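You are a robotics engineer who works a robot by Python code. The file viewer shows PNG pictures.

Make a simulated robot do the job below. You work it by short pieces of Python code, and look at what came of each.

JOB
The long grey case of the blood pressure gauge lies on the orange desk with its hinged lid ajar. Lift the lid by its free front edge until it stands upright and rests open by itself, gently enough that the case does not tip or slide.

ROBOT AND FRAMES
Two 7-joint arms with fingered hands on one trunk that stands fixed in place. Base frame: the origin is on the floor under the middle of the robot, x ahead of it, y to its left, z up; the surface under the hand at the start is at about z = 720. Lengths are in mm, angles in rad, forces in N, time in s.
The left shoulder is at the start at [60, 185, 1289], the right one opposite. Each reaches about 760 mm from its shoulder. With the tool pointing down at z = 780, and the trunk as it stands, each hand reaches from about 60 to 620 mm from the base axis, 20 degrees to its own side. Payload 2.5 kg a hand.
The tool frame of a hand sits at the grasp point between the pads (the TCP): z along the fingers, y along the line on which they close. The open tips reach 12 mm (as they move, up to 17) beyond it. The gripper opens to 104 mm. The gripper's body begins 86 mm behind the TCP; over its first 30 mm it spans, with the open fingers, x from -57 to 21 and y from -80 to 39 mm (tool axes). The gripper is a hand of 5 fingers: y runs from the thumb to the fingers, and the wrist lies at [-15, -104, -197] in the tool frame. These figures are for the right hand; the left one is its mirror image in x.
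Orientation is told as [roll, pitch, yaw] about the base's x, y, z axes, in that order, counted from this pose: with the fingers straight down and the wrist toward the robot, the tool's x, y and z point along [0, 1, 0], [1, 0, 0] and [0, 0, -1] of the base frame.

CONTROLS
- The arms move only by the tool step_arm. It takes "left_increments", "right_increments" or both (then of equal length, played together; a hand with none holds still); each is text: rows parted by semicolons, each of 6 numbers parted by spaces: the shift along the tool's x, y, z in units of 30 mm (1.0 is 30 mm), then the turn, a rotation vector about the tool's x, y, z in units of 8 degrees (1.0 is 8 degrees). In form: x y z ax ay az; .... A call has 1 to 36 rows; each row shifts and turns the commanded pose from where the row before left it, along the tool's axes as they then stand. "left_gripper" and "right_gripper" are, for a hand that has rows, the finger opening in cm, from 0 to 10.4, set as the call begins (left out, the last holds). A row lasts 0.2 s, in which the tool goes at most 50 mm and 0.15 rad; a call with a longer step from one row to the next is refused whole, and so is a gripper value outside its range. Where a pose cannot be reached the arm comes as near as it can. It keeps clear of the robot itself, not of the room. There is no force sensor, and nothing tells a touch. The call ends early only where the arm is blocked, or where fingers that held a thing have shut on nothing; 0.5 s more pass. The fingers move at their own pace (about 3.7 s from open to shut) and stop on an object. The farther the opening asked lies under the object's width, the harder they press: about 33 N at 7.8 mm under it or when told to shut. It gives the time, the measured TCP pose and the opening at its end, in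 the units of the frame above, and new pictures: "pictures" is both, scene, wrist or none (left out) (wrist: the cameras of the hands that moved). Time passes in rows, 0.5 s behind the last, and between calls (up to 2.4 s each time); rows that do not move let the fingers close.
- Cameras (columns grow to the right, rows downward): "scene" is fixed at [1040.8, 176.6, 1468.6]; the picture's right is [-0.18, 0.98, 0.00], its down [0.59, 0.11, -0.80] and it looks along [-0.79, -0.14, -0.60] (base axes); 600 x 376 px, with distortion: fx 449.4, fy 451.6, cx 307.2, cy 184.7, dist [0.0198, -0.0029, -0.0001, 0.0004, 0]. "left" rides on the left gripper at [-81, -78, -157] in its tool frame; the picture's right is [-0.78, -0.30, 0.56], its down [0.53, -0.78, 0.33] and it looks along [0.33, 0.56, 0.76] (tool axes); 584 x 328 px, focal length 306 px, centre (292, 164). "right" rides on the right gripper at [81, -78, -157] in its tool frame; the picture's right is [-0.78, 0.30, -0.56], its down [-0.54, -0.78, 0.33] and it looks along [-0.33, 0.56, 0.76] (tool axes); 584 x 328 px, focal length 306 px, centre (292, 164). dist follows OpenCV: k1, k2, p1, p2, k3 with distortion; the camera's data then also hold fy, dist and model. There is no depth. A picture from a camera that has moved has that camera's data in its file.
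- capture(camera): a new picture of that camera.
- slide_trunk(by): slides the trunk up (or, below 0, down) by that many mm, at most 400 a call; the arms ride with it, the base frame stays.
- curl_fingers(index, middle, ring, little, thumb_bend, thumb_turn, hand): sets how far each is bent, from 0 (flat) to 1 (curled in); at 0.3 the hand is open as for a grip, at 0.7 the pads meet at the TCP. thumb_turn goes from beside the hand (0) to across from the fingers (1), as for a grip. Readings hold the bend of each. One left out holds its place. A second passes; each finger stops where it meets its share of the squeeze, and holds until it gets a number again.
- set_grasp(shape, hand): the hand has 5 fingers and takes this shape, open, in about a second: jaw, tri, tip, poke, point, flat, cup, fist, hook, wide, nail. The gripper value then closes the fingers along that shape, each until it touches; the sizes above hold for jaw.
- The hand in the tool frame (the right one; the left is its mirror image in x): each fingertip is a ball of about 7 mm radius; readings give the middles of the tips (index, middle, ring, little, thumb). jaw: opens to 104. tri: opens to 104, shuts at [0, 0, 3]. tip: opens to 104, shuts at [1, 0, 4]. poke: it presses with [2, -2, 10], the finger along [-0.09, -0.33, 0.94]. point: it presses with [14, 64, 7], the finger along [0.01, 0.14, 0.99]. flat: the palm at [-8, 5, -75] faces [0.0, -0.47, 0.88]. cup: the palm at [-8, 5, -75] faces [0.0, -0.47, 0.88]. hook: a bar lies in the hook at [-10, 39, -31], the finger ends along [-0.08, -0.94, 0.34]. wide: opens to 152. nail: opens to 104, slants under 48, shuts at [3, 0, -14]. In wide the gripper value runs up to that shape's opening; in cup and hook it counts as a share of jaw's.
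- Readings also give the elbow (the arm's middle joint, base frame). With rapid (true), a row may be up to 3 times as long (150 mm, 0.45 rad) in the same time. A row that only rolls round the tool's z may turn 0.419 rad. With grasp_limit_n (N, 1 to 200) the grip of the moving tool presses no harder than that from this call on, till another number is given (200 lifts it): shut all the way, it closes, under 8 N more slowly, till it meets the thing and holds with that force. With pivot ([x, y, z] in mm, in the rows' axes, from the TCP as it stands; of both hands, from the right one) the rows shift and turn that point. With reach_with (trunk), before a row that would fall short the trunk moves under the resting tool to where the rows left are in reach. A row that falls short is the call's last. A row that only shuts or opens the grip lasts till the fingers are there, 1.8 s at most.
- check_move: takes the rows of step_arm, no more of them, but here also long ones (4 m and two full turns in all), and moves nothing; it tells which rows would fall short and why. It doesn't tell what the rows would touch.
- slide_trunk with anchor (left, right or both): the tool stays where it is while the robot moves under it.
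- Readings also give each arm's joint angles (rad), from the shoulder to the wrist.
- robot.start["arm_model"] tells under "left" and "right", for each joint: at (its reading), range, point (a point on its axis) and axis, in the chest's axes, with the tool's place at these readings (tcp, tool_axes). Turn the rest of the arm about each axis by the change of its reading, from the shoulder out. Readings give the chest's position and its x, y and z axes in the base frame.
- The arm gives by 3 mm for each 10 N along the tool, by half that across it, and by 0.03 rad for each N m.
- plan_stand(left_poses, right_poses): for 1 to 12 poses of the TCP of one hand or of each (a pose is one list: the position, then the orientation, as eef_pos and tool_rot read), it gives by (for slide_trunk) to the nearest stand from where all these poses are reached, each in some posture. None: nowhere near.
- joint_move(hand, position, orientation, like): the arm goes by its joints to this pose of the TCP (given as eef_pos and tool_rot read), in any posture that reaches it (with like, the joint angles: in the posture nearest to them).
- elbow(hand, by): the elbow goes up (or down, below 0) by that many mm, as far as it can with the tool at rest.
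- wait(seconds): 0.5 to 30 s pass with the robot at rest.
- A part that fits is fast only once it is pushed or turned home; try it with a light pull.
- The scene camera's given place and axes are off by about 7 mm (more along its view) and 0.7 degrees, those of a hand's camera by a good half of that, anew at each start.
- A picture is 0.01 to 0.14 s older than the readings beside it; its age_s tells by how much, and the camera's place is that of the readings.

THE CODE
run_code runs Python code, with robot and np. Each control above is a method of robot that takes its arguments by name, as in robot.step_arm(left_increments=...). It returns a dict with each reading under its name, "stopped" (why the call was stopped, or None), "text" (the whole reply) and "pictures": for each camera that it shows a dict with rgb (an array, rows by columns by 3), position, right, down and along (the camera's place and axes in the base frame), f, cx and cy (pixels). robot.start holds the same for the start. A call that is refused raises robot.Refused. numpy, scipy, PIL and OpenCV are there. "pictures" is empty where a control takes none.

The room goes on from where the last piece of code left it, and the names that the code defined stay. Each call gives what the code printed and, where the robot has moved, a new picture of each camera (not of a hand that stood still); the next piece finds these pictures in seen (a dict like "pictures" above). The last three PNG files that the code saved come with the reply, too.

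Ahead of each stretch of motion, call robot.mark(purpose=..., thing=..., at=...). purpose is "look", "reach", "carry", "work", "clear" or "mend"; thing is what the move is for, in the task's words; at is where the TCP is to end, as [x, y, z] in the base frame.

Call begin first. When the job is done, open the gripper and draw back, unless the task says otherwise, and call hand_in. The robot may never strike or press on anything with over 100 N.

Request:
begin()

```text
The code runs in /workdir/runs/start0.
clock: 0.0
left_eef_pos: [457.0, 292.1, 1257.3]
left_tool_rot: [0.002, -0.001, 0.002]
left_gripper_width: 103.8
left_shape: jaw
left_bend: [0.3, 0.3, 0.3, 0.3, 0.3, 0.97]
left_fingertips: [[-6.3, 57.3, 4.0], [11.1, 59.1, 3.5], [27.3, 59.9, 0.0], [42.9, 56.4, -18.7], [0.1, -58.7, 1.7]]
left_joint angles: [1.234, 0.974, -0.426, 1.815, 1.131, -1.904, 0.466]
left_elbow: [215.2, 404.4, 1251.3]
right_eef_pos: [436.3, -70.8, 1240.8]
right_tool_rot: [0.001, 0.0, 0.001]
right_gripper_width: 103.6
right_shape: jaw
right_bend: [0.3, 0.3, 0.3, 0.3, 0.3, 0.97]
right_fingertips: [[6.0, 58.7, 3.5], [-10.0, 58.6, 3.9], [-27.6, 59.3, -0.8], [-42.6, 57.2, -18.7], [1.0, -58.5, 2.0]]
right_joint angles: [1.618, 0.548, -1.033, 1.97, 1.159, -1.923, 1.211]
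right_elbow: [300.5, -309.2, 1310.5]
trunk travel left (down, up): [-684.0, 256.0]
chest position: [0.4, -0.9, 1288.3]
chest axes: [[1.0, 0.0, 0.0], [0.0, 1.0, 0.0], [0.0, 0.0, 1.0]]
at 0 s; pictures: scene, right, left
```

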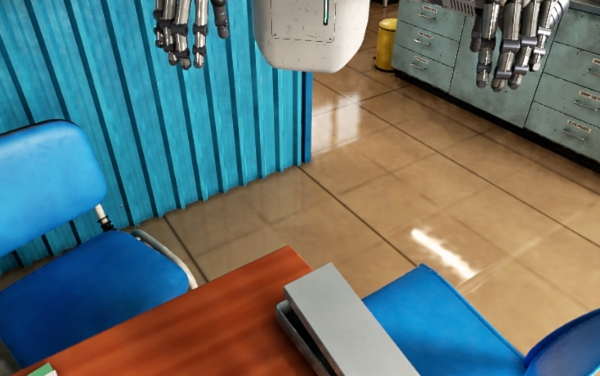

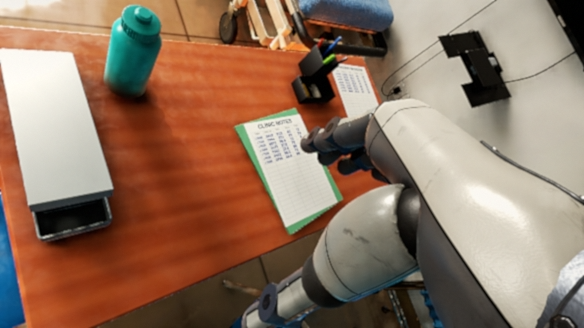

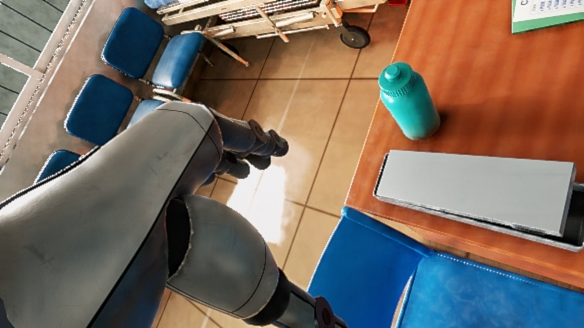

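```python
import numpy as np, cv2
from PIL import Image
s=robot.start
print(s.keys())
for k,p in s['pictures'].items():
    print(k,{a:b for a,b in p.items() if a!='rgb'})
    Image.fromarray(p['rgb']).resize((p['rgb'].shape[1]*3,p['rgb'].shape[0]*3),Image.LANCZOS).save(f'{k}0.png')
print(s['arm_model'])
```

```text
dict_keys(['stopped', 'text', 'clock', 'left_eef_pos', 'left_tool_rot', 'left_gripper_width', 'left_shape', 'left_bend', 'left_fingertips', 'left_joint angles', 'left_elbow', 'right_eef_pos', 'right_tool_rot', 'right_gripper_width', 'right_shape', 'right_bend', 'right_fingertips', 'right_joint angles', 'right_elbow', 'trunk travel left (down, up)', 'chest position', 'chest axes', 'pictures', 'arm_model'])
scene {'position': array([1040.8,  176.6, 1468.6]), 'right': array([-0.1765,  0.9843,  0.    ]), 'down': array([ 0.5859,  0.1051, -0.8035]), 'along': array([-0.7909, -0.1418, -0.5952]), 'f': 449.4, 'cx': 307.2, 'cy': 184.7, 'fy': 451.6, 'dist': array([ 0.0198, -0.0029, -0.0001,  0.0004,  0.    ]), 'model': 'radial', 'age_s': 0.044}
right {'position': array([ 359.6,    9.6, 1398.1]), 'right': array([ 0.2956, -0.7768,  0.5562]), 'down': array([-0.7774, -0.5339, -0.3325]), 'along': array([ 0.5551, -0.3342, -0.7617]), 'f': 305.6, 'cx': 292.0, 'cy': 164.0, 'age_s': 0.046}
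left {'position': array([ 380. ,  211.6, 1411.8]), 'right': array([-0.2958, -0.7747, -0.5589]), 'down': array([-0.7769,  0.5355, -0.3312]), 'along': array([ 0.5558,  0.3362, -0.7603]), 'f': 305.6, 'cx': 292.0, 'cy': 164.0, 'age_s': 0.052}
{'left': {'at': [1.23395, 0.97389, -0.42621, 1.81479, 1.13167, -1.90398, 0.46618], 'range': [[-1.15192, 2.96706], [-0.40143, 2.56563], [-2.56563, 2.56563], [0.03491, 2.51327], [-2.86234, 2.86234], [-2.00713, 2.00713], [-3.00197, 3.00197]], 'point': [[60.0, 126.2, 0.0], [60.0, 185.0, 0.0], [103.0, 252.0, -15.0], [215.7, 403.6, -35.2], [268.7, 383.2, 28.8], [353.0, 308.0, 164.7], [386.2, 308.1, 120.8]], 'axis': [[0.0, -1.0, 0.0], [0.3305, 0.0, 0.9438], [-0.5305, -0.827, 0.1858], [0.5741, -0.5119, -0.639], [-0.477, 0.4253, -0.7692], [-0.3583, -0.8932, -0.2717], [-0.6024, -0.0011, 0.7982]], 'slides': [False, False, False, False, False, False, False], 'tcp': [457.6, 293.3, -32.4], 'tool_axes': [[-0.0006, 1.0, 0.001], [1.0, 0.0006, 0.0008], [0.0008, 0.001, -1.0]]}, 'right': {'at': [1.61775, 0.54751, -1.03341, 1.97135, 1.15907, -1.92265, 1.21073], 'range': [[-1.15192, 2.96706], [-0.40143, 2.56563], [-2.56563, 2.56563], [0.03491, 2.51327], [-2.86234, 2.86234], [-2.00713, 2.00713], [-3.00197, 3.00197]], 'point': [[60.0, -126.2, 0.0], [60.0, -185.0, 0.0], [129.1, -227.2, 3.2], [298.7, -310.9, 21.5], [322.4, -241.7, 65.9], [332.4, -86.4, 149.8], [365.5, -86.4, 105.8]], 'axis': [[0.0, -1.0, 0.0], [0.047, 0.0, -0.9989], [0.8529, -0.5206, 0.0401], [-0.3066, -0.4371, 0.8455], [0.0566, 0.8784, 0.4746], [0.748, -0.3522, 0.5625], [0.6012, 0.0006, -0.7991]], 'slides': [False, False, False, False, False, False, False], 'tcp': [436.7, -71.3, -47.6], 'tool_axes': [[-0.0005, 1.0, 0.0004], [1.0, 0.0005, -0.0008], [-0.0008, 0.0004, -1.0]]}}
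at 0 s; pictures: scene0.png, right0.png, left0.png
```

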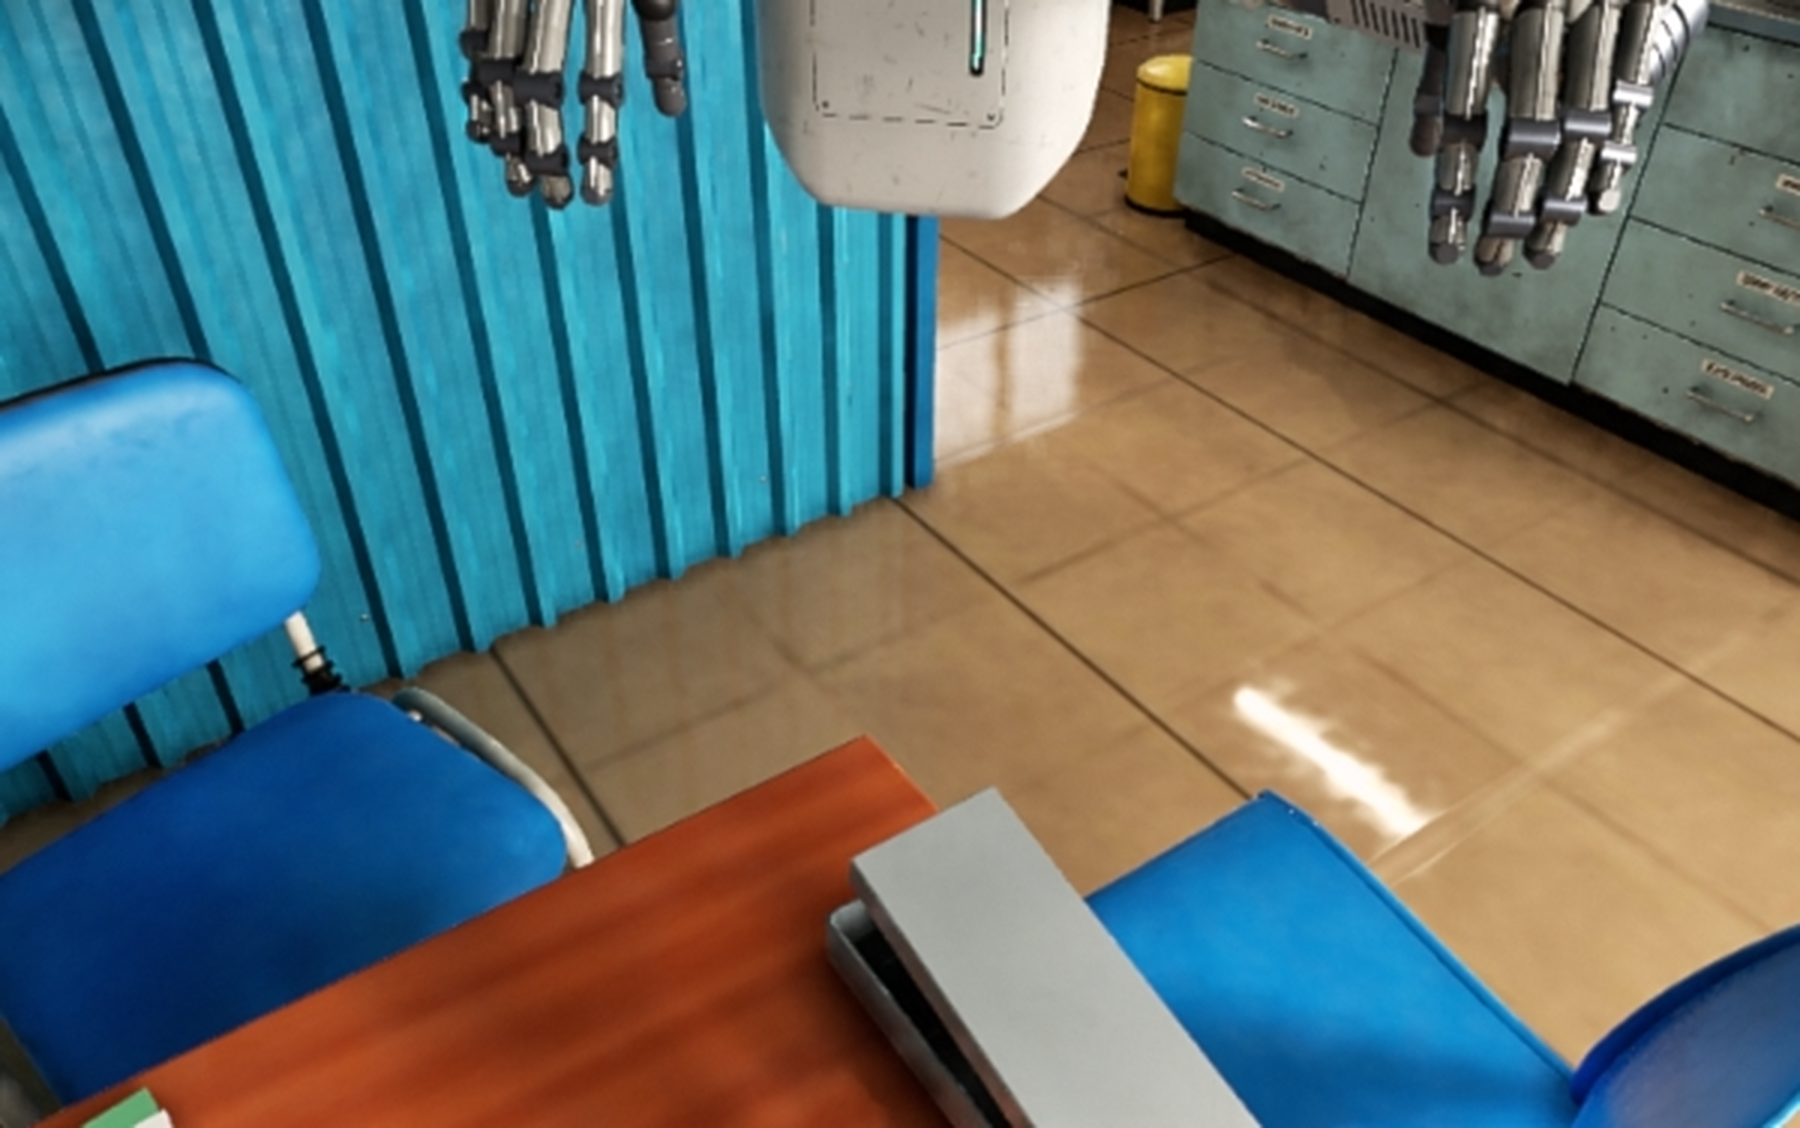

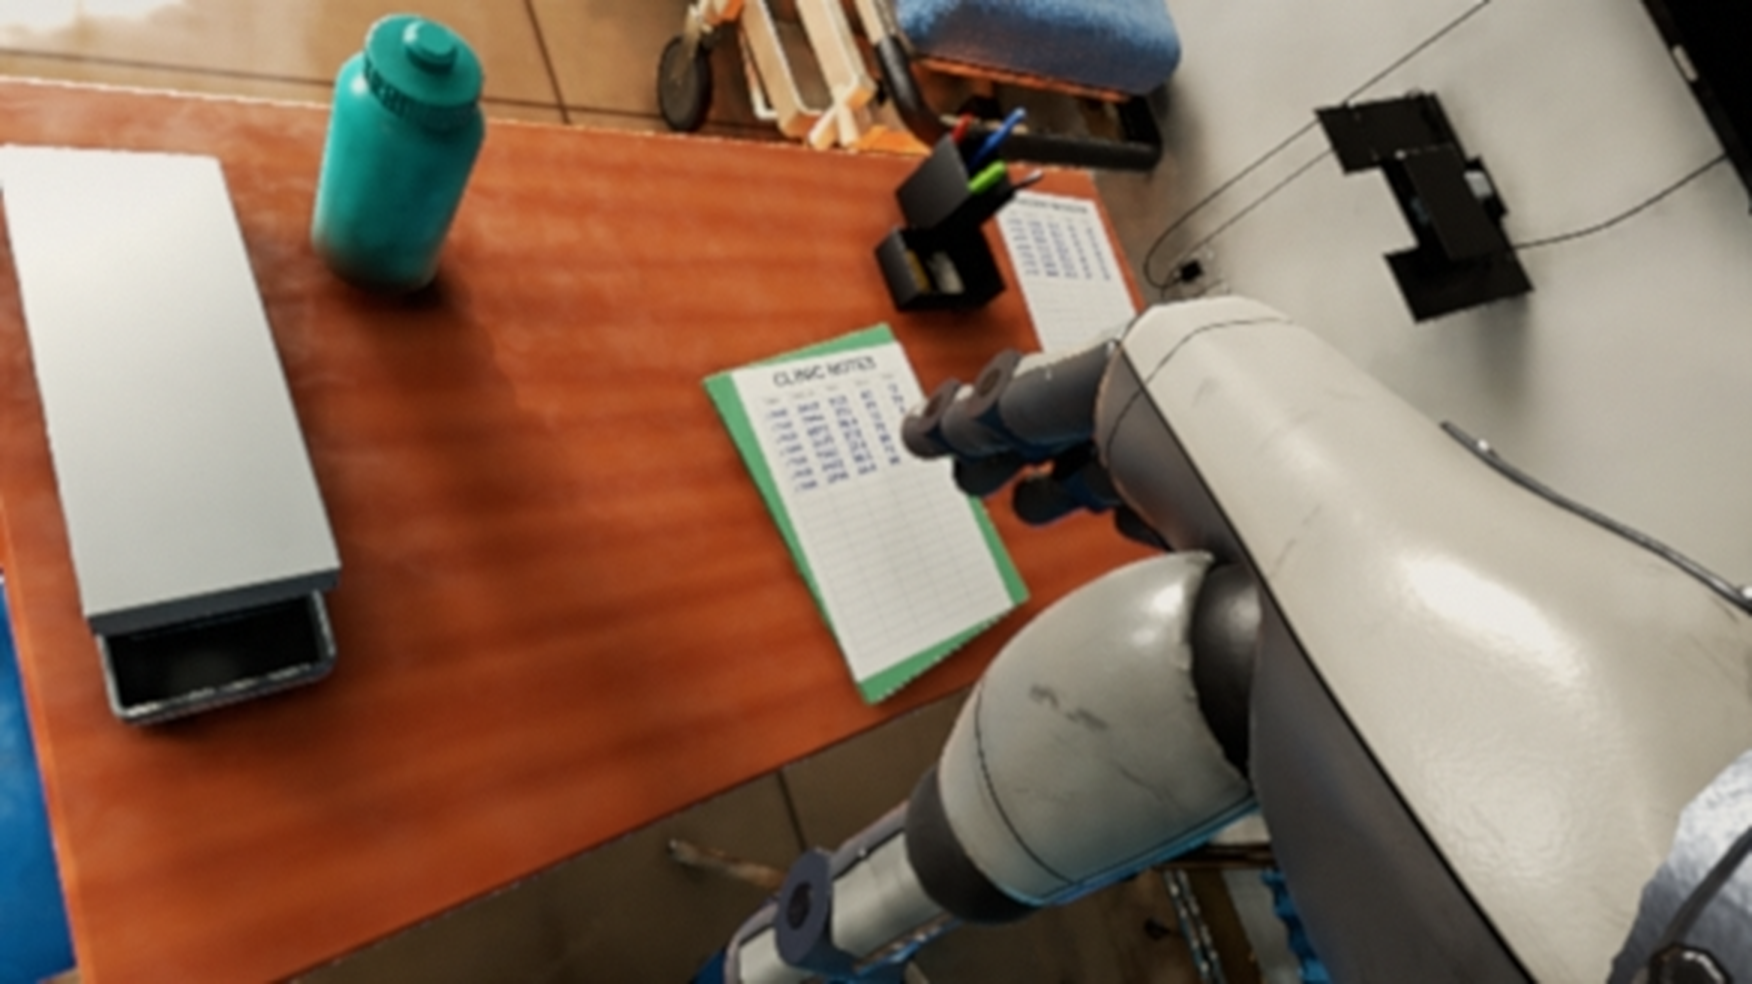

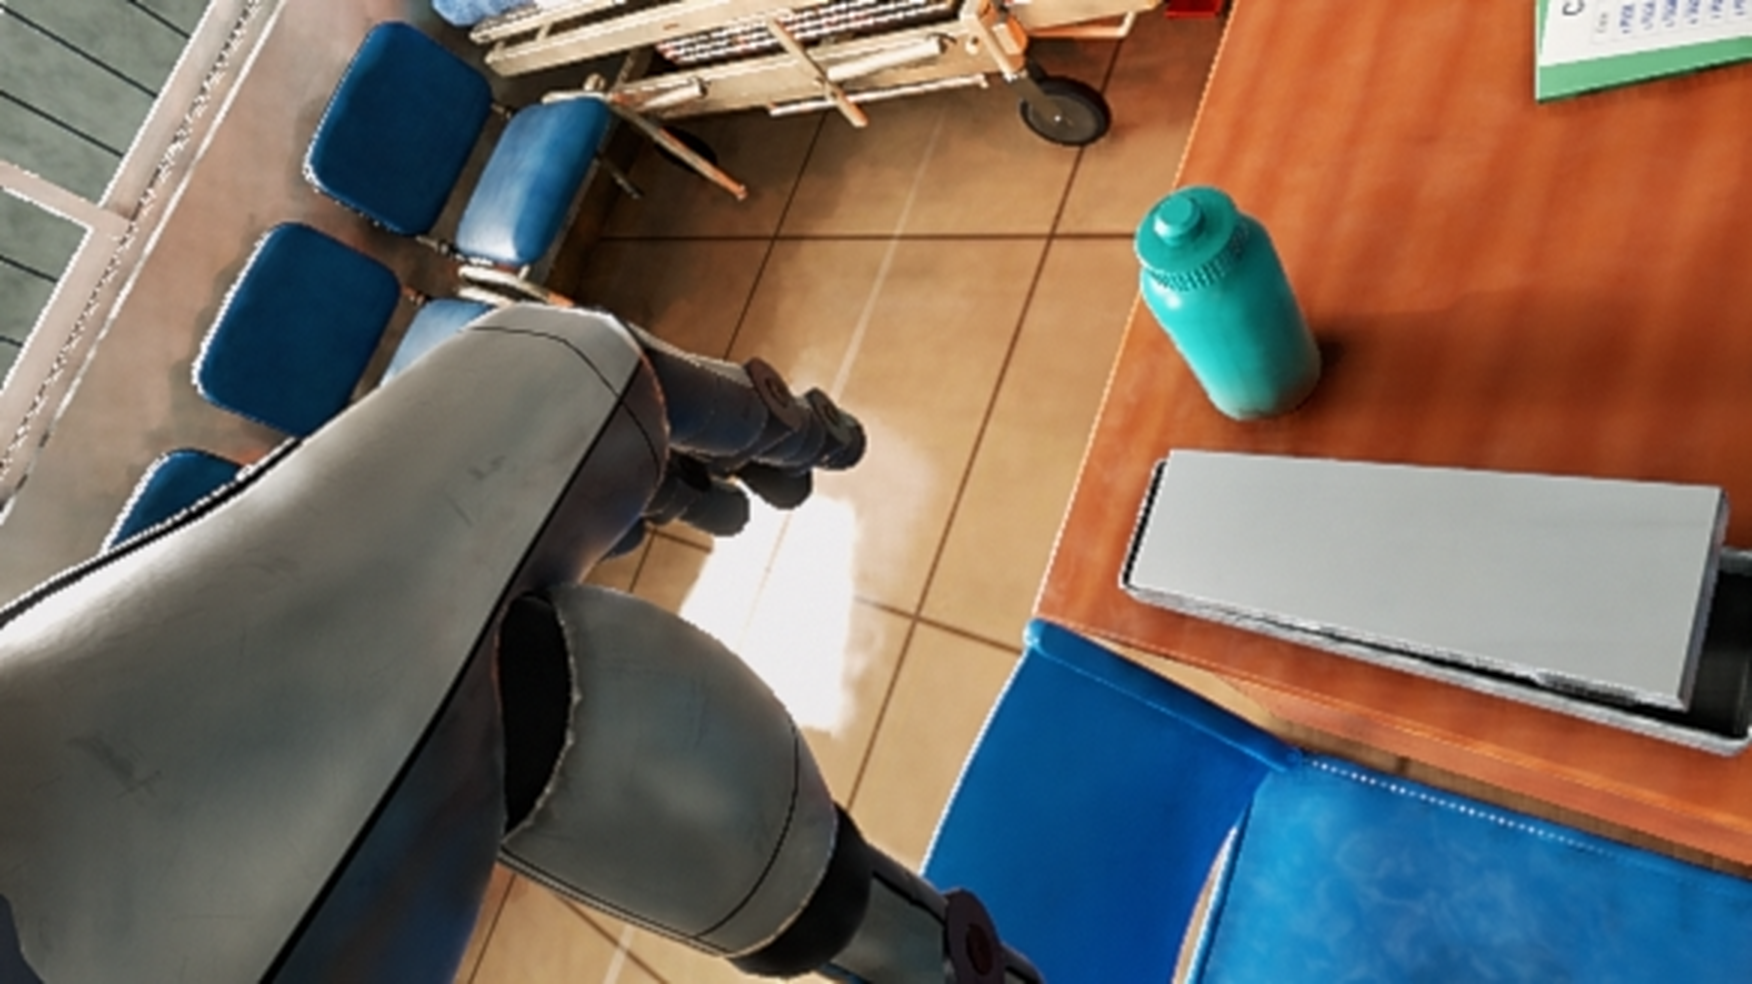

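```python
P0=s['pictures']
def crop(p,x0,y0,x1,y1,k,name,step=10):
    im=Image.fromarray(p['rgb'][y0:y1,x0:x1]).resize(((x1-x0)*k,(y1-y0)*k),Image.BICUBIC)
    a=np.array(im).copy()
    for x in range((x0//step+1)*step,x1,step):
        X=int((x-x0+0.5)*k); cv2.line(a,(X,0),(X,8),(255,255,0),1); cv2.putText(a,str(x),(X-12,20),0,0.4,(255,255,0),1)
    for y in range((y0//step+1)*step,y1,step):
        Y=int((y-y0+0.5)*k); cv2.line(a,(0,Y),(8,Y),(255,255,0),1); cv2.putText(a,str(y),(10,Y+4),0,0.4,(255,255,0),1)
    Image.fromarray(a).save(name)
crop(P0['scene'],260,235,430,376,8,'a.png')
crop(P0['right'],0,160,140,260,10,'b.png')
crop(P0['left'],360,135,584,265,7,'c.png')
```

```text
at 0 s; pictures: a.png, b.png, c.png
```

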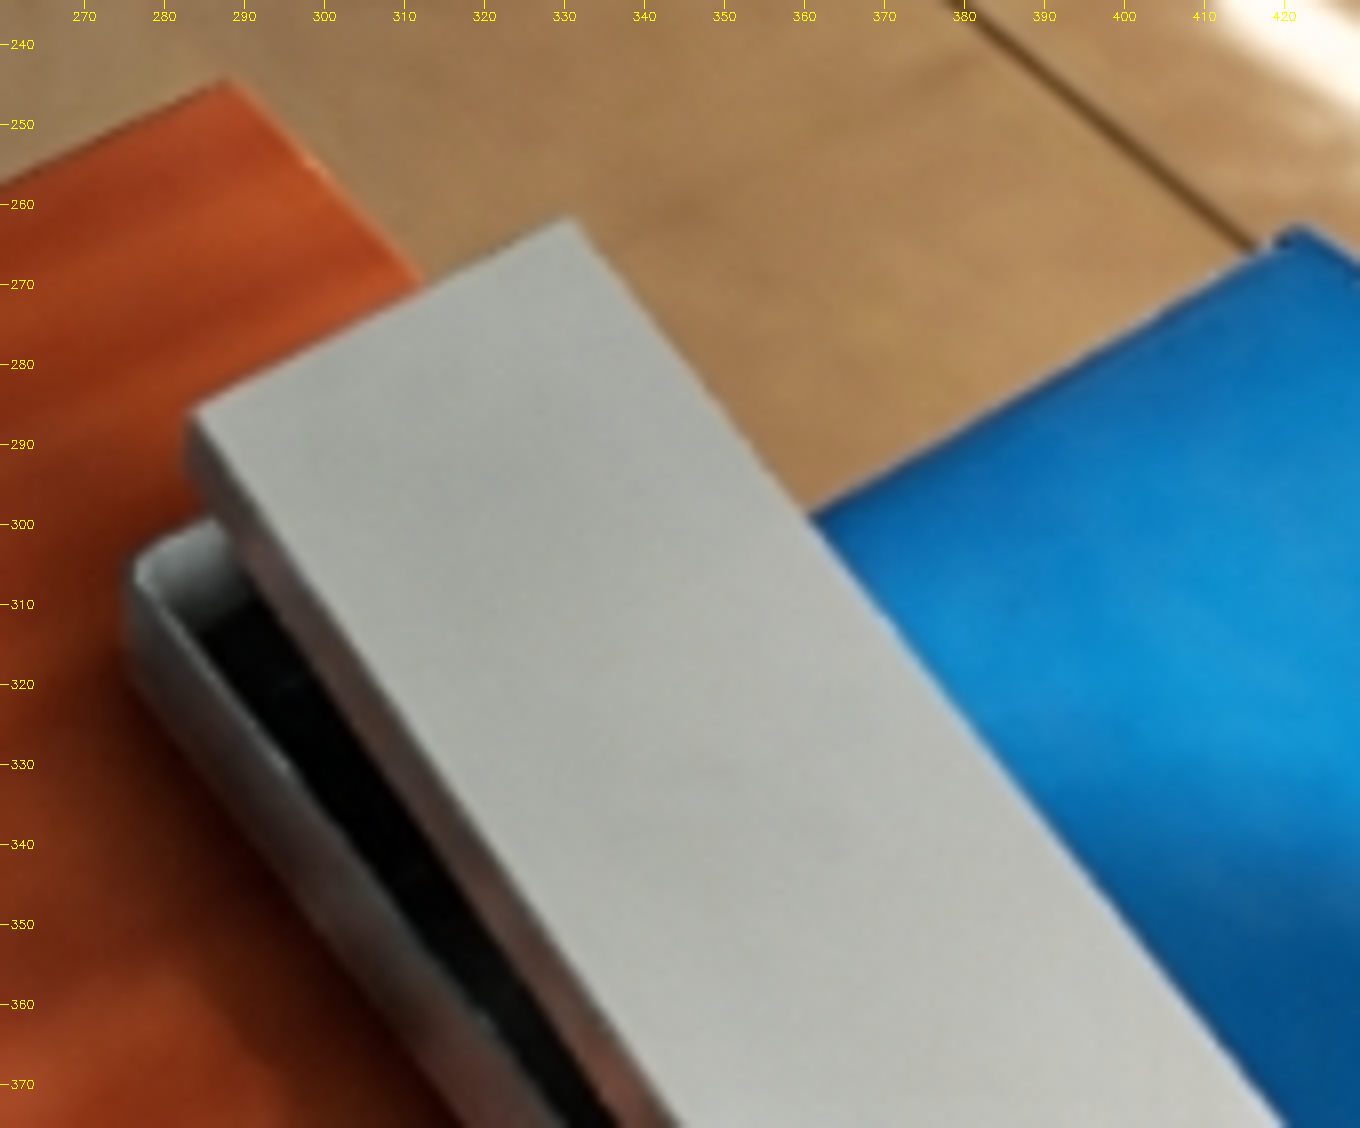

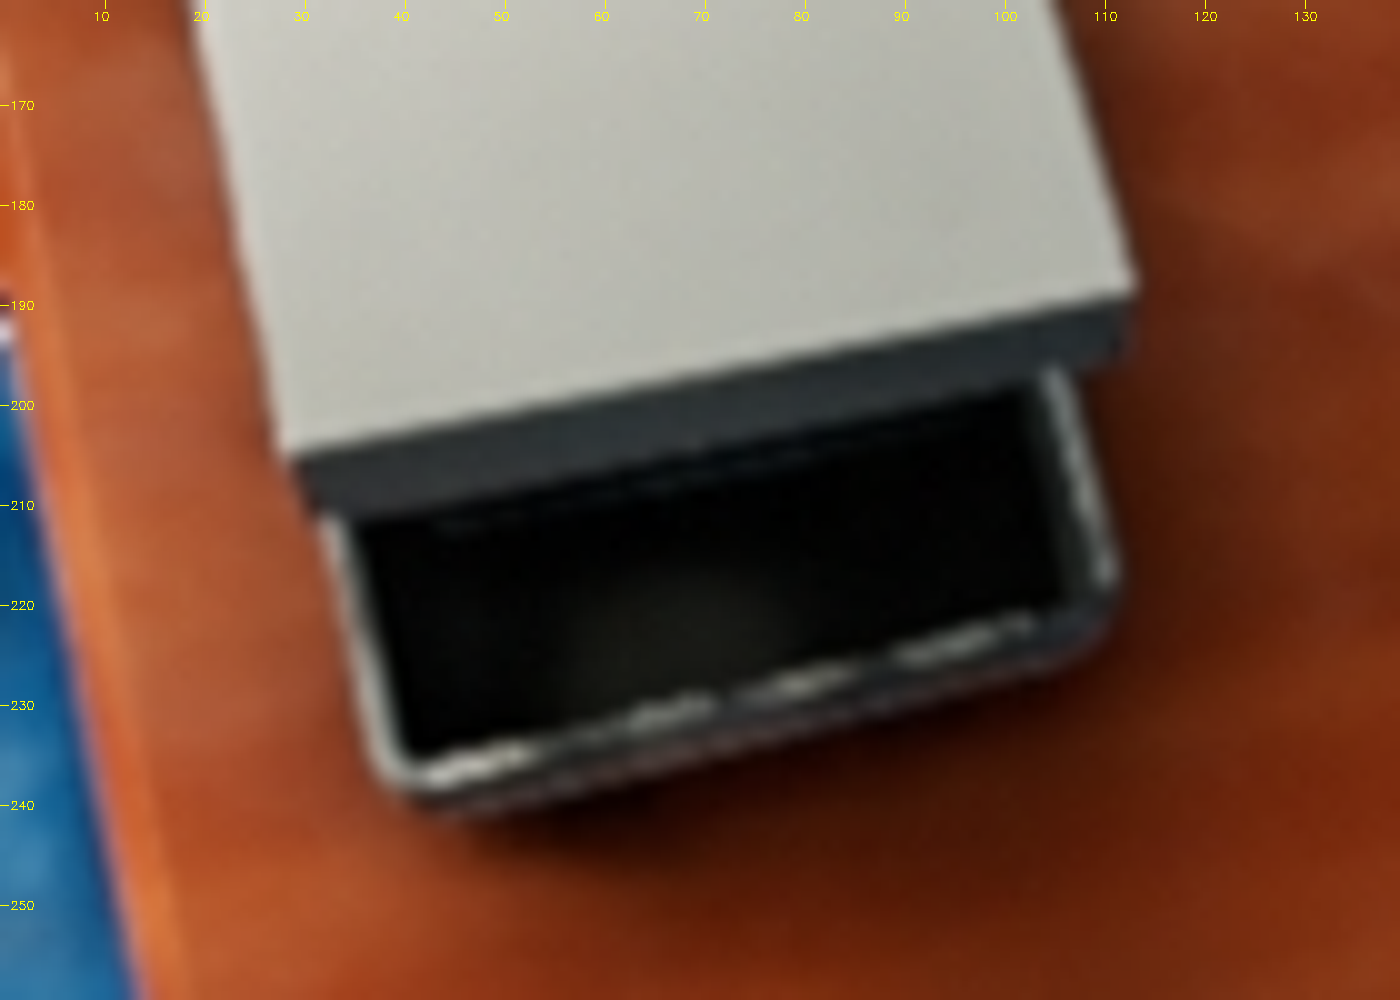

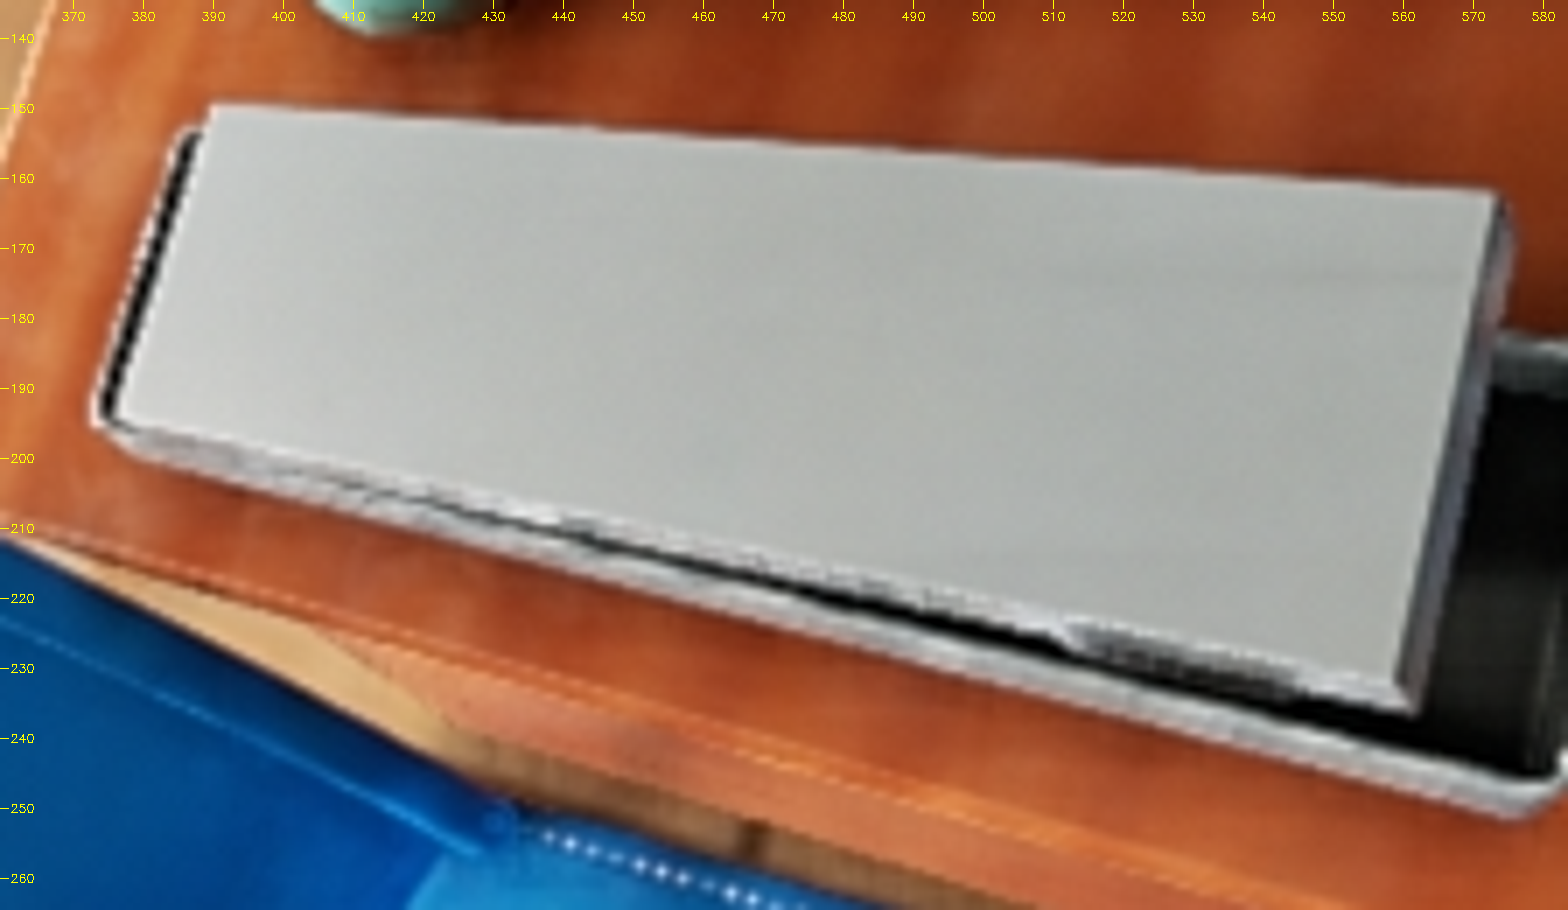

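```python
def ray(p,uv):
    u,v=uv
    if 'dist' in p:
        K=np.array([[p['f'],0,p['cx']],[0,p['fy'],p['cy']],[0,0,1]])
        x,y=cv2.undistortPoints(np.array([[[u,v]]],float),K,np.array(p['dist']))[0,0]
    else:
        x=(u-p['cx'])/p['f']; y=(v-p['cy'])/p['f']
    d=p['along']+x*p['right']+y*p['down']
    return np.array(p['position'],float),d/np.linalg.norm(d)
def proj(p,X):
    d=np.array(X,float)-p['position']; z=d@p['along']; x=d@p['right']/z; y=d@p['down']/z
    if 'dist' in p:
        k1,k2,p1,p2,k3=p['dist']; r2=x*x+y*y; g=1+k1*r2+k2*r2*r2
        x,y=x*g+2*p1*x*y+p2*(r2+2*x*x), y*g+p1*(r2+2*y*y)+2*p2*x*y
    return np.array([p['cx']+p['f']*x,p['cy']+p.get('fy',p['f'])*y])
def tri(obs):
    A=np.zeros((3,3));b=np.zeros(3)
    for p,uv in obs:
        o,d=ray(p,uv); M=np.eye(3)-np.outer(d,d); A+=M; b+=M@o
    X=np.linalg.solve(A,b)
    return X,[np.round(proj(p,X)-uv,1) for p,uv in obs]
def onz(p,uv,z):
    o,d=ray(p,uv); return o+d*(z-o[2])/d[2]
np.set_printoptions(precision=3,suppress=True)
S,R_,L=P0['scene'],P0['right'],P0['left']
pts={'FR':[(S,(283.5,286)),(R_,(113,188.5)),(L,(573.5,162))],
'FL':[(S,(330.5,261.3)),(R_,(28,205.3)),(L,(559,232.5))],
'BR':[(R_,(72,52)),(L,(389.5,149.5))],
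'BL':[(R_,(-2,48)),(L,(375.7,194.2))],
'baseFR':[(S,(274.5,304.5)),(R_,(111.5,220.5))],
'baseFL':[(R_,(38,239)),(L,(583,249))],
'lidlowFR':[(S,(282.5,293.5)),(R_,(112,195.5)),(L,(576,169))],
'lidlowFL':[(R_,(31,211.5)),(L,(561.5,236.5))],
'bottletop':[(R_,(143,13)),(L,(392,70))],
'green':[(R_,(234,126.5)),(L,(512,33.5)),(S,(49,362))],
}
X={}
for k,o in pts.items():
    X[k],e=tri(o); print(k,X[k],e)
    if len(o)==3:
        for i in range(3): print('    ',tri([o[j] for j in range(3) if j!=i])[0])
for a,b in [('FR','FL'),('BR','BL'),('FR','BR'),('FL','BL')]:
    d=X[b]-X[a]; print(a,b,np.linalg.norm(d),d,np.degrees(np.arctan2(d[1],d[0])))
print('desk corner',onz(S,(288,244.5),720), onz(L,(344,204),720))
crop(P0['right'],0,0,170,110,8,'b.png')
```

```text
FR [514.411  43.021 843.835] [array([ 2.2, -0.7]), array([1.6, 3.8]), array([-4.1, -2.5])]
     [507.833  47.401 866.355]
     [510.439  38.546 836.049]
     [518.641  44.211 847.288]
FL [438.986 118.053 843.698] [array([ 2.2, -0.9]), array([1.7, 4.7]), array([-4.2, -3.4])]
     [435.491 119.708 865.619]
     [433.708 114.34  834.7  ]
     [443.914 118.625 847.423]
BR [718.282 253.555 794.617] [array([-1.9,  1.7]), array([-0.8, -1.9])]
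BL [644.744 326.195 796.086] [array([-2.9,  2.1]), array([-1. , -2.3])]
baseFR [492.417  18.825 758.715] [array([ 2.7, -0.1]), array([3.2, 0.7])]
baseFL [411.1    95.641 780.212] [array([-2.8,  2.6]), array([-2. , -3.1])]
lidlowFR [510.235  39.52  817.904] [array([ 2.2, -0.7]), array([1.3, 4. ]), array([-4.2, -2.8])]
     [503.773  44.12  841.593]
     [505.74   34.867 809.228]
     [514.879  40.686 822.008]
lidlowFL [432.655 116.582 842.28 ] [array([-3.6,  3.1]), array([-2.2, -3.7])]
bottletop [761.8   166.607 955.259] [array([-1. ,  1.1]), array([-0.6, -1.2])]
green [750.498 -96.578 902.876] [array([20.4, -2.6]), array([ 38.3, -47.1]), array([95.7, 14.6])]
     [ 762.591 -111.751  912.158]
     [ 751.154 -129.05   928.294]
     [828.036 -85.975 740.357]
FR FL 106.38912198683649 [-75.424  75.032  -0.137] 135.14943446723626
BR BL 103.37558793241578 [-73.538  72.64    1.47 ] 135.35180447702552
FR BR 297.1700510092123 [203.871 210.533 -49.218] 45.92108483937739
FL BL 296.52296644171264 [205.758 208.141 -47.611] 45.32999042765702
desk corner [287.681  -4.727 720.   ] [690.803 422.87  720.   ]
at 0 s; pictures: b.png
```

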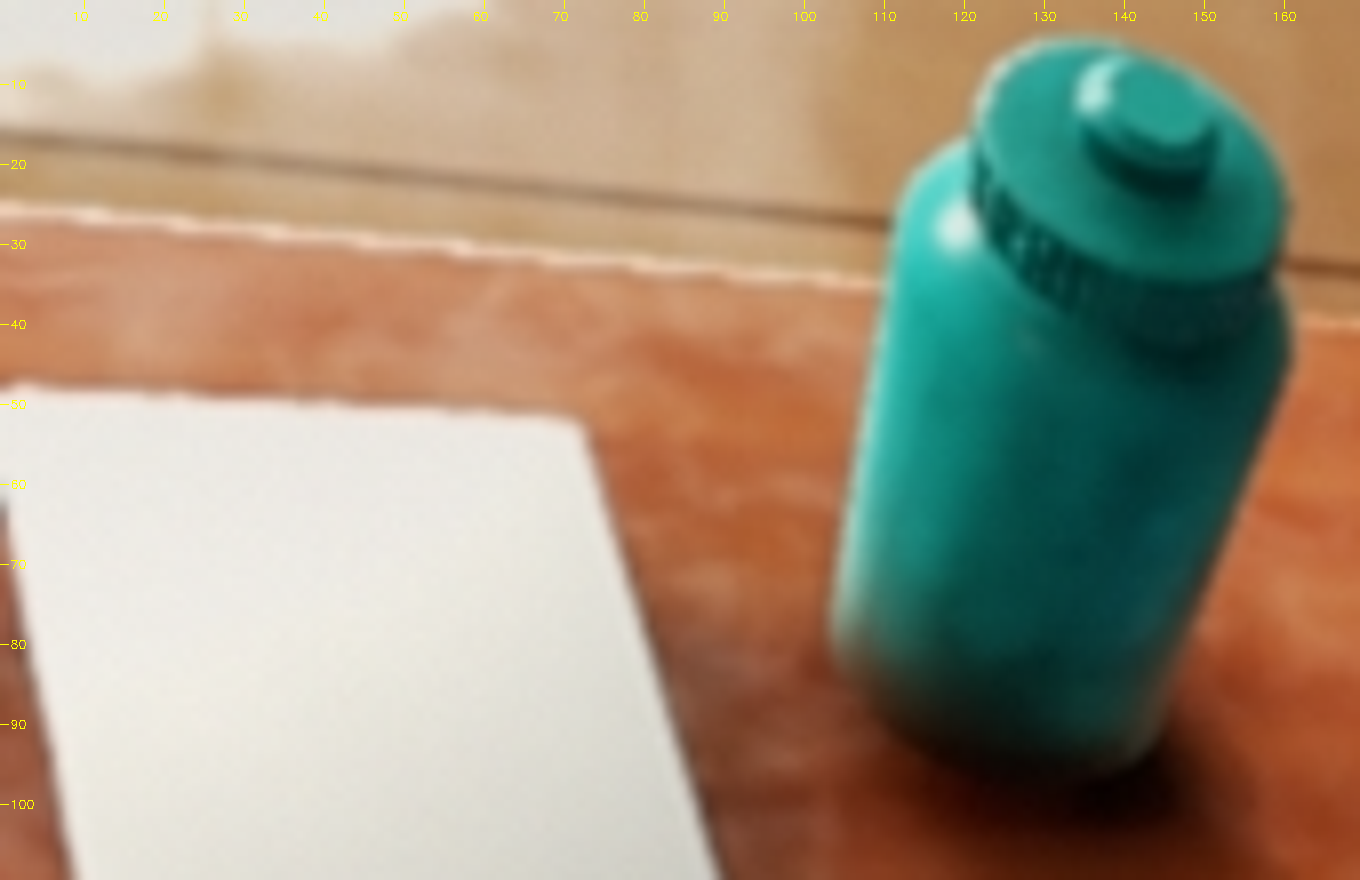

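```python
from scipy.spatial.transform import Rotation as Rot
R0=np.array([[0,1,0],[1,0,0],[0,0,-1]],float).T
def Rtool(rpy): return Rot.from_euler('xyz',rpy).as_matrix()@R0
def rpy_of(R): return Rot.from_matrix(R@R0.T).as_euler('xyz')
def tips(r,h): return np.array(r[h+'_eef_pos'])+np.array(r[h+'_fingertips'])@Rtool(r[h+'_tool_rot']).T
def cropm(p,x0,y0,x1,y1,k,name,balls=[],lines=[],step=10,gain=1.0):
    crop({'rgb':np.clip(255*(p['rgb']/255.)**(1/gain),0,255).astype(np.uint8)},x0,y0,x1,y1,k,name,step)
    a=np.array(Image.open(name)).copy()
    f=lambda X: tuple(int(round(t)) for t in (proj(p,X)-[x0,y0]+0.5)*k)
    for B in balls:
        z=(B-p['position'])@p['along']
        if z>10: cv2.circle(a,f(B),int(7*p['f']/z*k),(0,255,0),1)
    for A,B in lines:
        if (A-p['position'])@p['along']>10 and (B-p['position'])@p['along']>10: cv2.line(a,f(A),f(B),(255,0,255),1)
    Image.fromarray(a).save(name)
cropm(S,140,0,580,110,4,'a.png',list(tips(s,'left'))+list(tips(s,'right')),step=20,gain=1.4)
cropm(R_,220,90,420,328,5,'b.png',list(tips(s,'right')),gain=1.6)
cropm(L,170,90,370,328,5,'c.png',list(tips(s,'left')),gain=1.6)
for h in ['left','right']:
    print([proj(S,t) for t in tips(s,h)]); print([proj(P0[h],t) for t in tips(s,h)])
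```

```text
[array([478.298,  78.379]), array([494.223,  79.577]), array([509.879,  77.898]), array([528.454,  61.745]), array([473.001,  43.034])]
[array([279.855, 147.242]), array([260.903, 158.199]), array([241.717, 167.47 ]), array([209.2  , 174.469]), array([330.322, 321.926])]
[array([201.838,  65.225]), array([190.571,  64.664]), array([177.37 ,  60.563]), array([164.938,  46.053]), array([225.942,  35.268])]
[array([303.448, 147.376]), array([319.475, 159.503]), array([340.987, 169.2  ]), array([372.18 , 174.536]), array([250.413, 321.139])]
at 0 s; pictures: a.png, b.png, c.png
```

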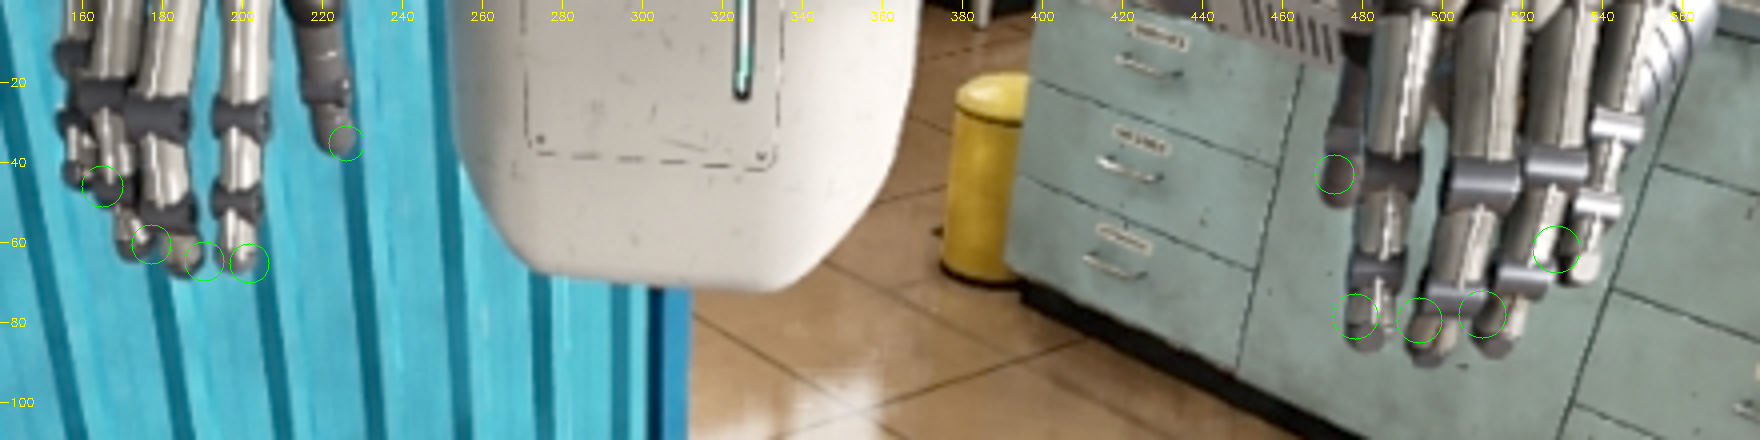

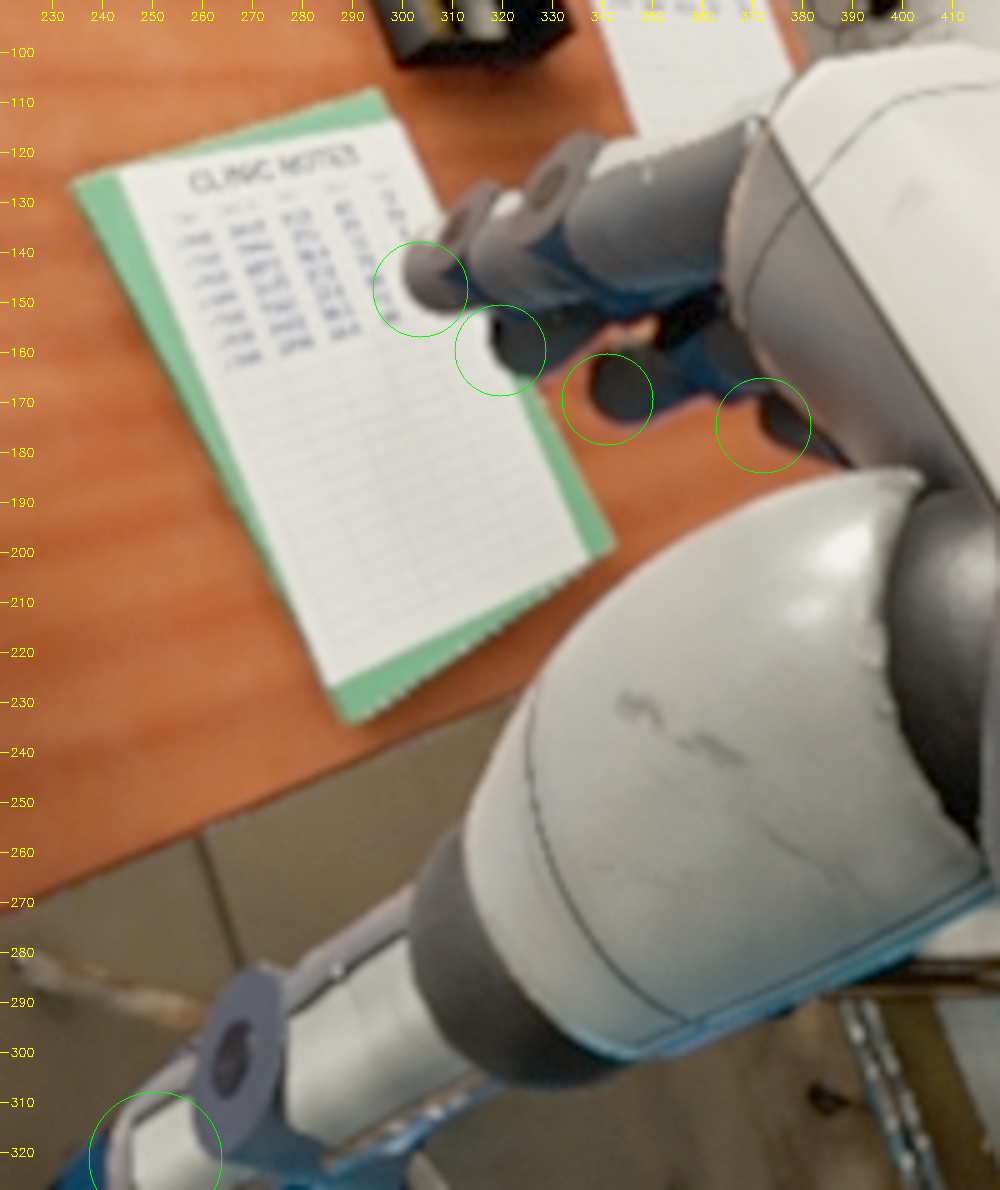

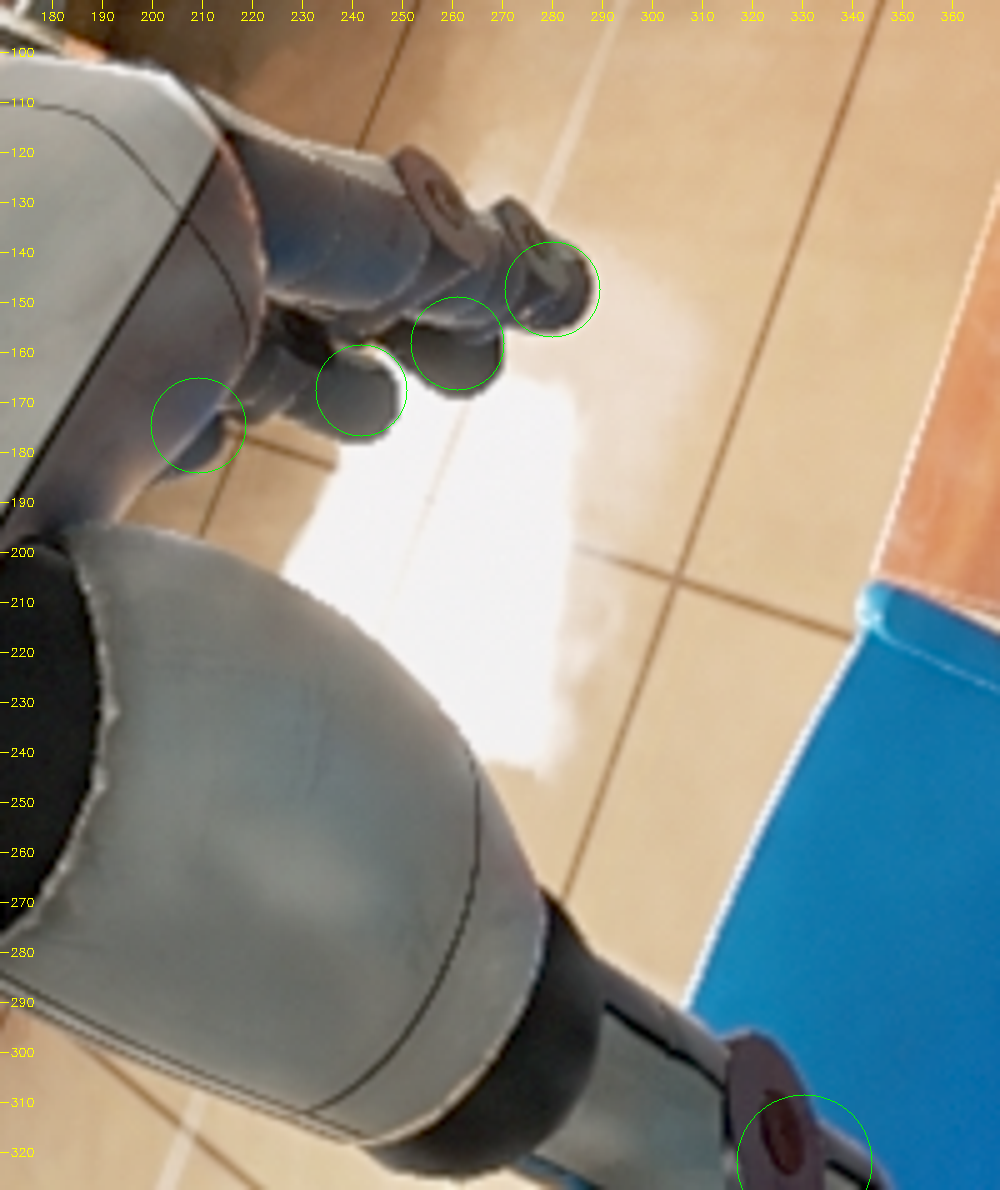

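```python
from scipy.optimize import least_squares
def adj(p,c):
    q=dict(p); Rc=np.array([p['right'],p['down'],p['along']]).T
    Rn=Rc@Rot.from_rotvec(c[3:]).as_matrix()
    q['position']=p['position']+Rc@c[:3]; q['right'],q['down'],q['along']=Rn.T
    return q
tl,tr=tips(s,'left'),tips(s,'right')
known=[('scene',tr[i],uv) for i,uv in enumerate([(198.7,63.5),(185.5,64.5),(172.8,60),(159,42.5),(223.5,33.3)])]
known+=[('scene',tl[i],uv) for i,uv in enumerate([(482,82),(496.5,85),(514,83.5),(534.5,65.5),(474.5,46.5)])]
known+=[('right',tr[i],uv) for i,uv in enumerate([(308.5,144),(325.5,156.5),(345.5,166)])]
known+=[('left',tl[i],uv) for i,uv in enumerate([(279.5,148),(261.5,160.5),(241,169.5)])]
def lidpts(m):
    c=m[:3]; yaw,ang,W,Ln,T=m[3:8]
    a=np.array([np.cos(yaw),np.sin(yaw),0]); l=np.array([-np.sin(yaw),np.cos(yaw),0]); z=np.array([0,0,1.])
    e=-a*np.cos(ang)+z*np.sin(ang); n=a*np.sin(ang)+z*np.cos(ang)
    return {'FR':c-l*W/2,'FL':c+l*W/2,'BR':c-l*W/2-e*Ln,'BL':c+l*W/2-e*Ln,'lidlowFR':c-l*W/2-n*T,'lidlowFL':c+l*W/2-n*T}
nm={id(S):'scene',id(R_):'right',id(L):'left'}
obs=[(k,nm[id(p)],uv,(1.5 if 'low' in k or uv[0]<0 else 0.6)) for k in ['FR','FL','BR','BL','lidlowFR','lidlowFL'] for p,uv in pts[k]]
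deskpairs=[(('right',(233.8,126.7)),('left',(512,33.5))),(('right',(289.5,234.7)),('scene',(49,362)))]
def res(x):
    C={k:adj(P0[k],x[6*i:6*i+6]) for i,k in enumerate(['scene','right','left'])}
    r=list(x[:6]/[5,5,10,.008,.008,.008])+list(x[6:12]/[3,3,4,.006,.006,.006])+list(x[12:18]/[3,3,4,.006,.006,.006])
    for c,Xk,uv in known: r+=list((proj(C[c],Xk)-uv)/1.8)
    lp=lidpts(x[18:26])
    for k,c,uv,sg in obs: r+=list((proj(C[c],lp[k])-uv)/sg)
    zd=x[26]; r.append((zd-720)/8)
    for (c1,u1),(c2,u2) in deskpairs: r+=list((onz(C[c1],u1,zd)-onz(C[c2],u2,zd))[:2]/2.5)
    r+=list((proj(C['right'],x[27:30])-(144,12.5))/0.8)+list((proj(C['left'],x[27:30])-(392,70))/0.8)
    return np.array(r)
x0=np.r_[np.zeros(18),476,80,843,np.pi/4,0.16,105,300,15,720,762,166,955]
sol=least_squares(res,x0,x_scale='jac'); x=sol.x
cov=np.linalg.inv(sol.jac.T@sol.jac)
print(x[:18].reshape(3,6)); print(x[18:]); print(np.sqrt(np.diag(cov))[18:]); print(sol.cost*2,len(sol.fun)); print(np.round(sol.fun,1))
cal={k:x[6*i:6*i+6] for i,k in enumerate(['scene','right','left'])}
C={k:adj(P0[k],cal[k]) for k in cal}
m0=x[18:26]; print(lidpts(m0))
for k in ['baseFR','baseFL']: print(k,tri([(C[nm[id(p)]],uv) for p,uv in pts[k]]))
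print('desk corner',onz(C['scene'],(288,244.3),x[26]), onz(C['left'],(344,204),x[26]))
```

```text
[[-0.674 -4.04  15.058  0.002  0.008 -0.014]
 [-3.055  2.267  0.09  -0.001 -0.001 -0.005]
 [-0.094 -1.066  6.098  0.001 -0.002  0.001]]
[473.912  84.527 851.424   0.784   0.216 104.213 302.924  24.782 724.554
 765.51  168.884 948.441]
[1.675 1.221 2.786 0.004 0.013 0.78  3.768 2.682 4.45  4.598 1.642 5.237]
22.344916426285664 89
[-0.1 -0.8  1.5  0.2  1.  -1.8 -1.   0.8  0.  -0.2 -0.2 -0.9 -0.  -0.4
  1.5  0.2 -0.3  0.2 -0.6  0.4  0.3 -0.6 -0.2 -0.5  0.4  0.8 -0.3  0.4
 -0.5  0.2  0.5 -0.6 -0.3 -0.6 -0.9  0.4  0.5 -0.2 -0.2 -0.  -0.8 -0.2
 -0.   0.   0.4  0.3 -0.4 -0.4  0.  -0.1 -0.  -0.4  0.3  0.5  0.1  0.2
  0.7  0.4  0.3 -0.1 -0.5 -0.3 -0.2 -0.2  0.4  0.1 -0.4 -0.  -0.1 -0.
 -0.3 -0.3  0.2  0.1  0.1 -0.5 -0.3  0.7  0.2 -0.2  0.6 -0.2  0.   0.2
  0.1  0.2 -0.2  0.2  0.3]
{'FR': array([510.688,  47.614, 851.424]), 'FL': array([437.135, 121.439, 851.424]), 'BR': array([720.31 , 256.465, 786.594]), 'BL': array([646.756, 330.29 , 786.594]), 'lidlowFR': array([506.931,  43.871, 827.216]), 'lidlowFL': array([433.377, 117.696, 827.216])}
baseFR (array([484.732,  23.343, 763.523]), [array([ 0.3, -0. ]), array([0.3, 0.1])])
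baseFL (array([411.958,  96.733, 763.309]), [array([0., 0.]), array([0. , 0.1])])
desk corner [279.737   4.411 724.554] [692.549 422.857 724.554]
at 0 s; pictures: none, as the robot has not moved
```

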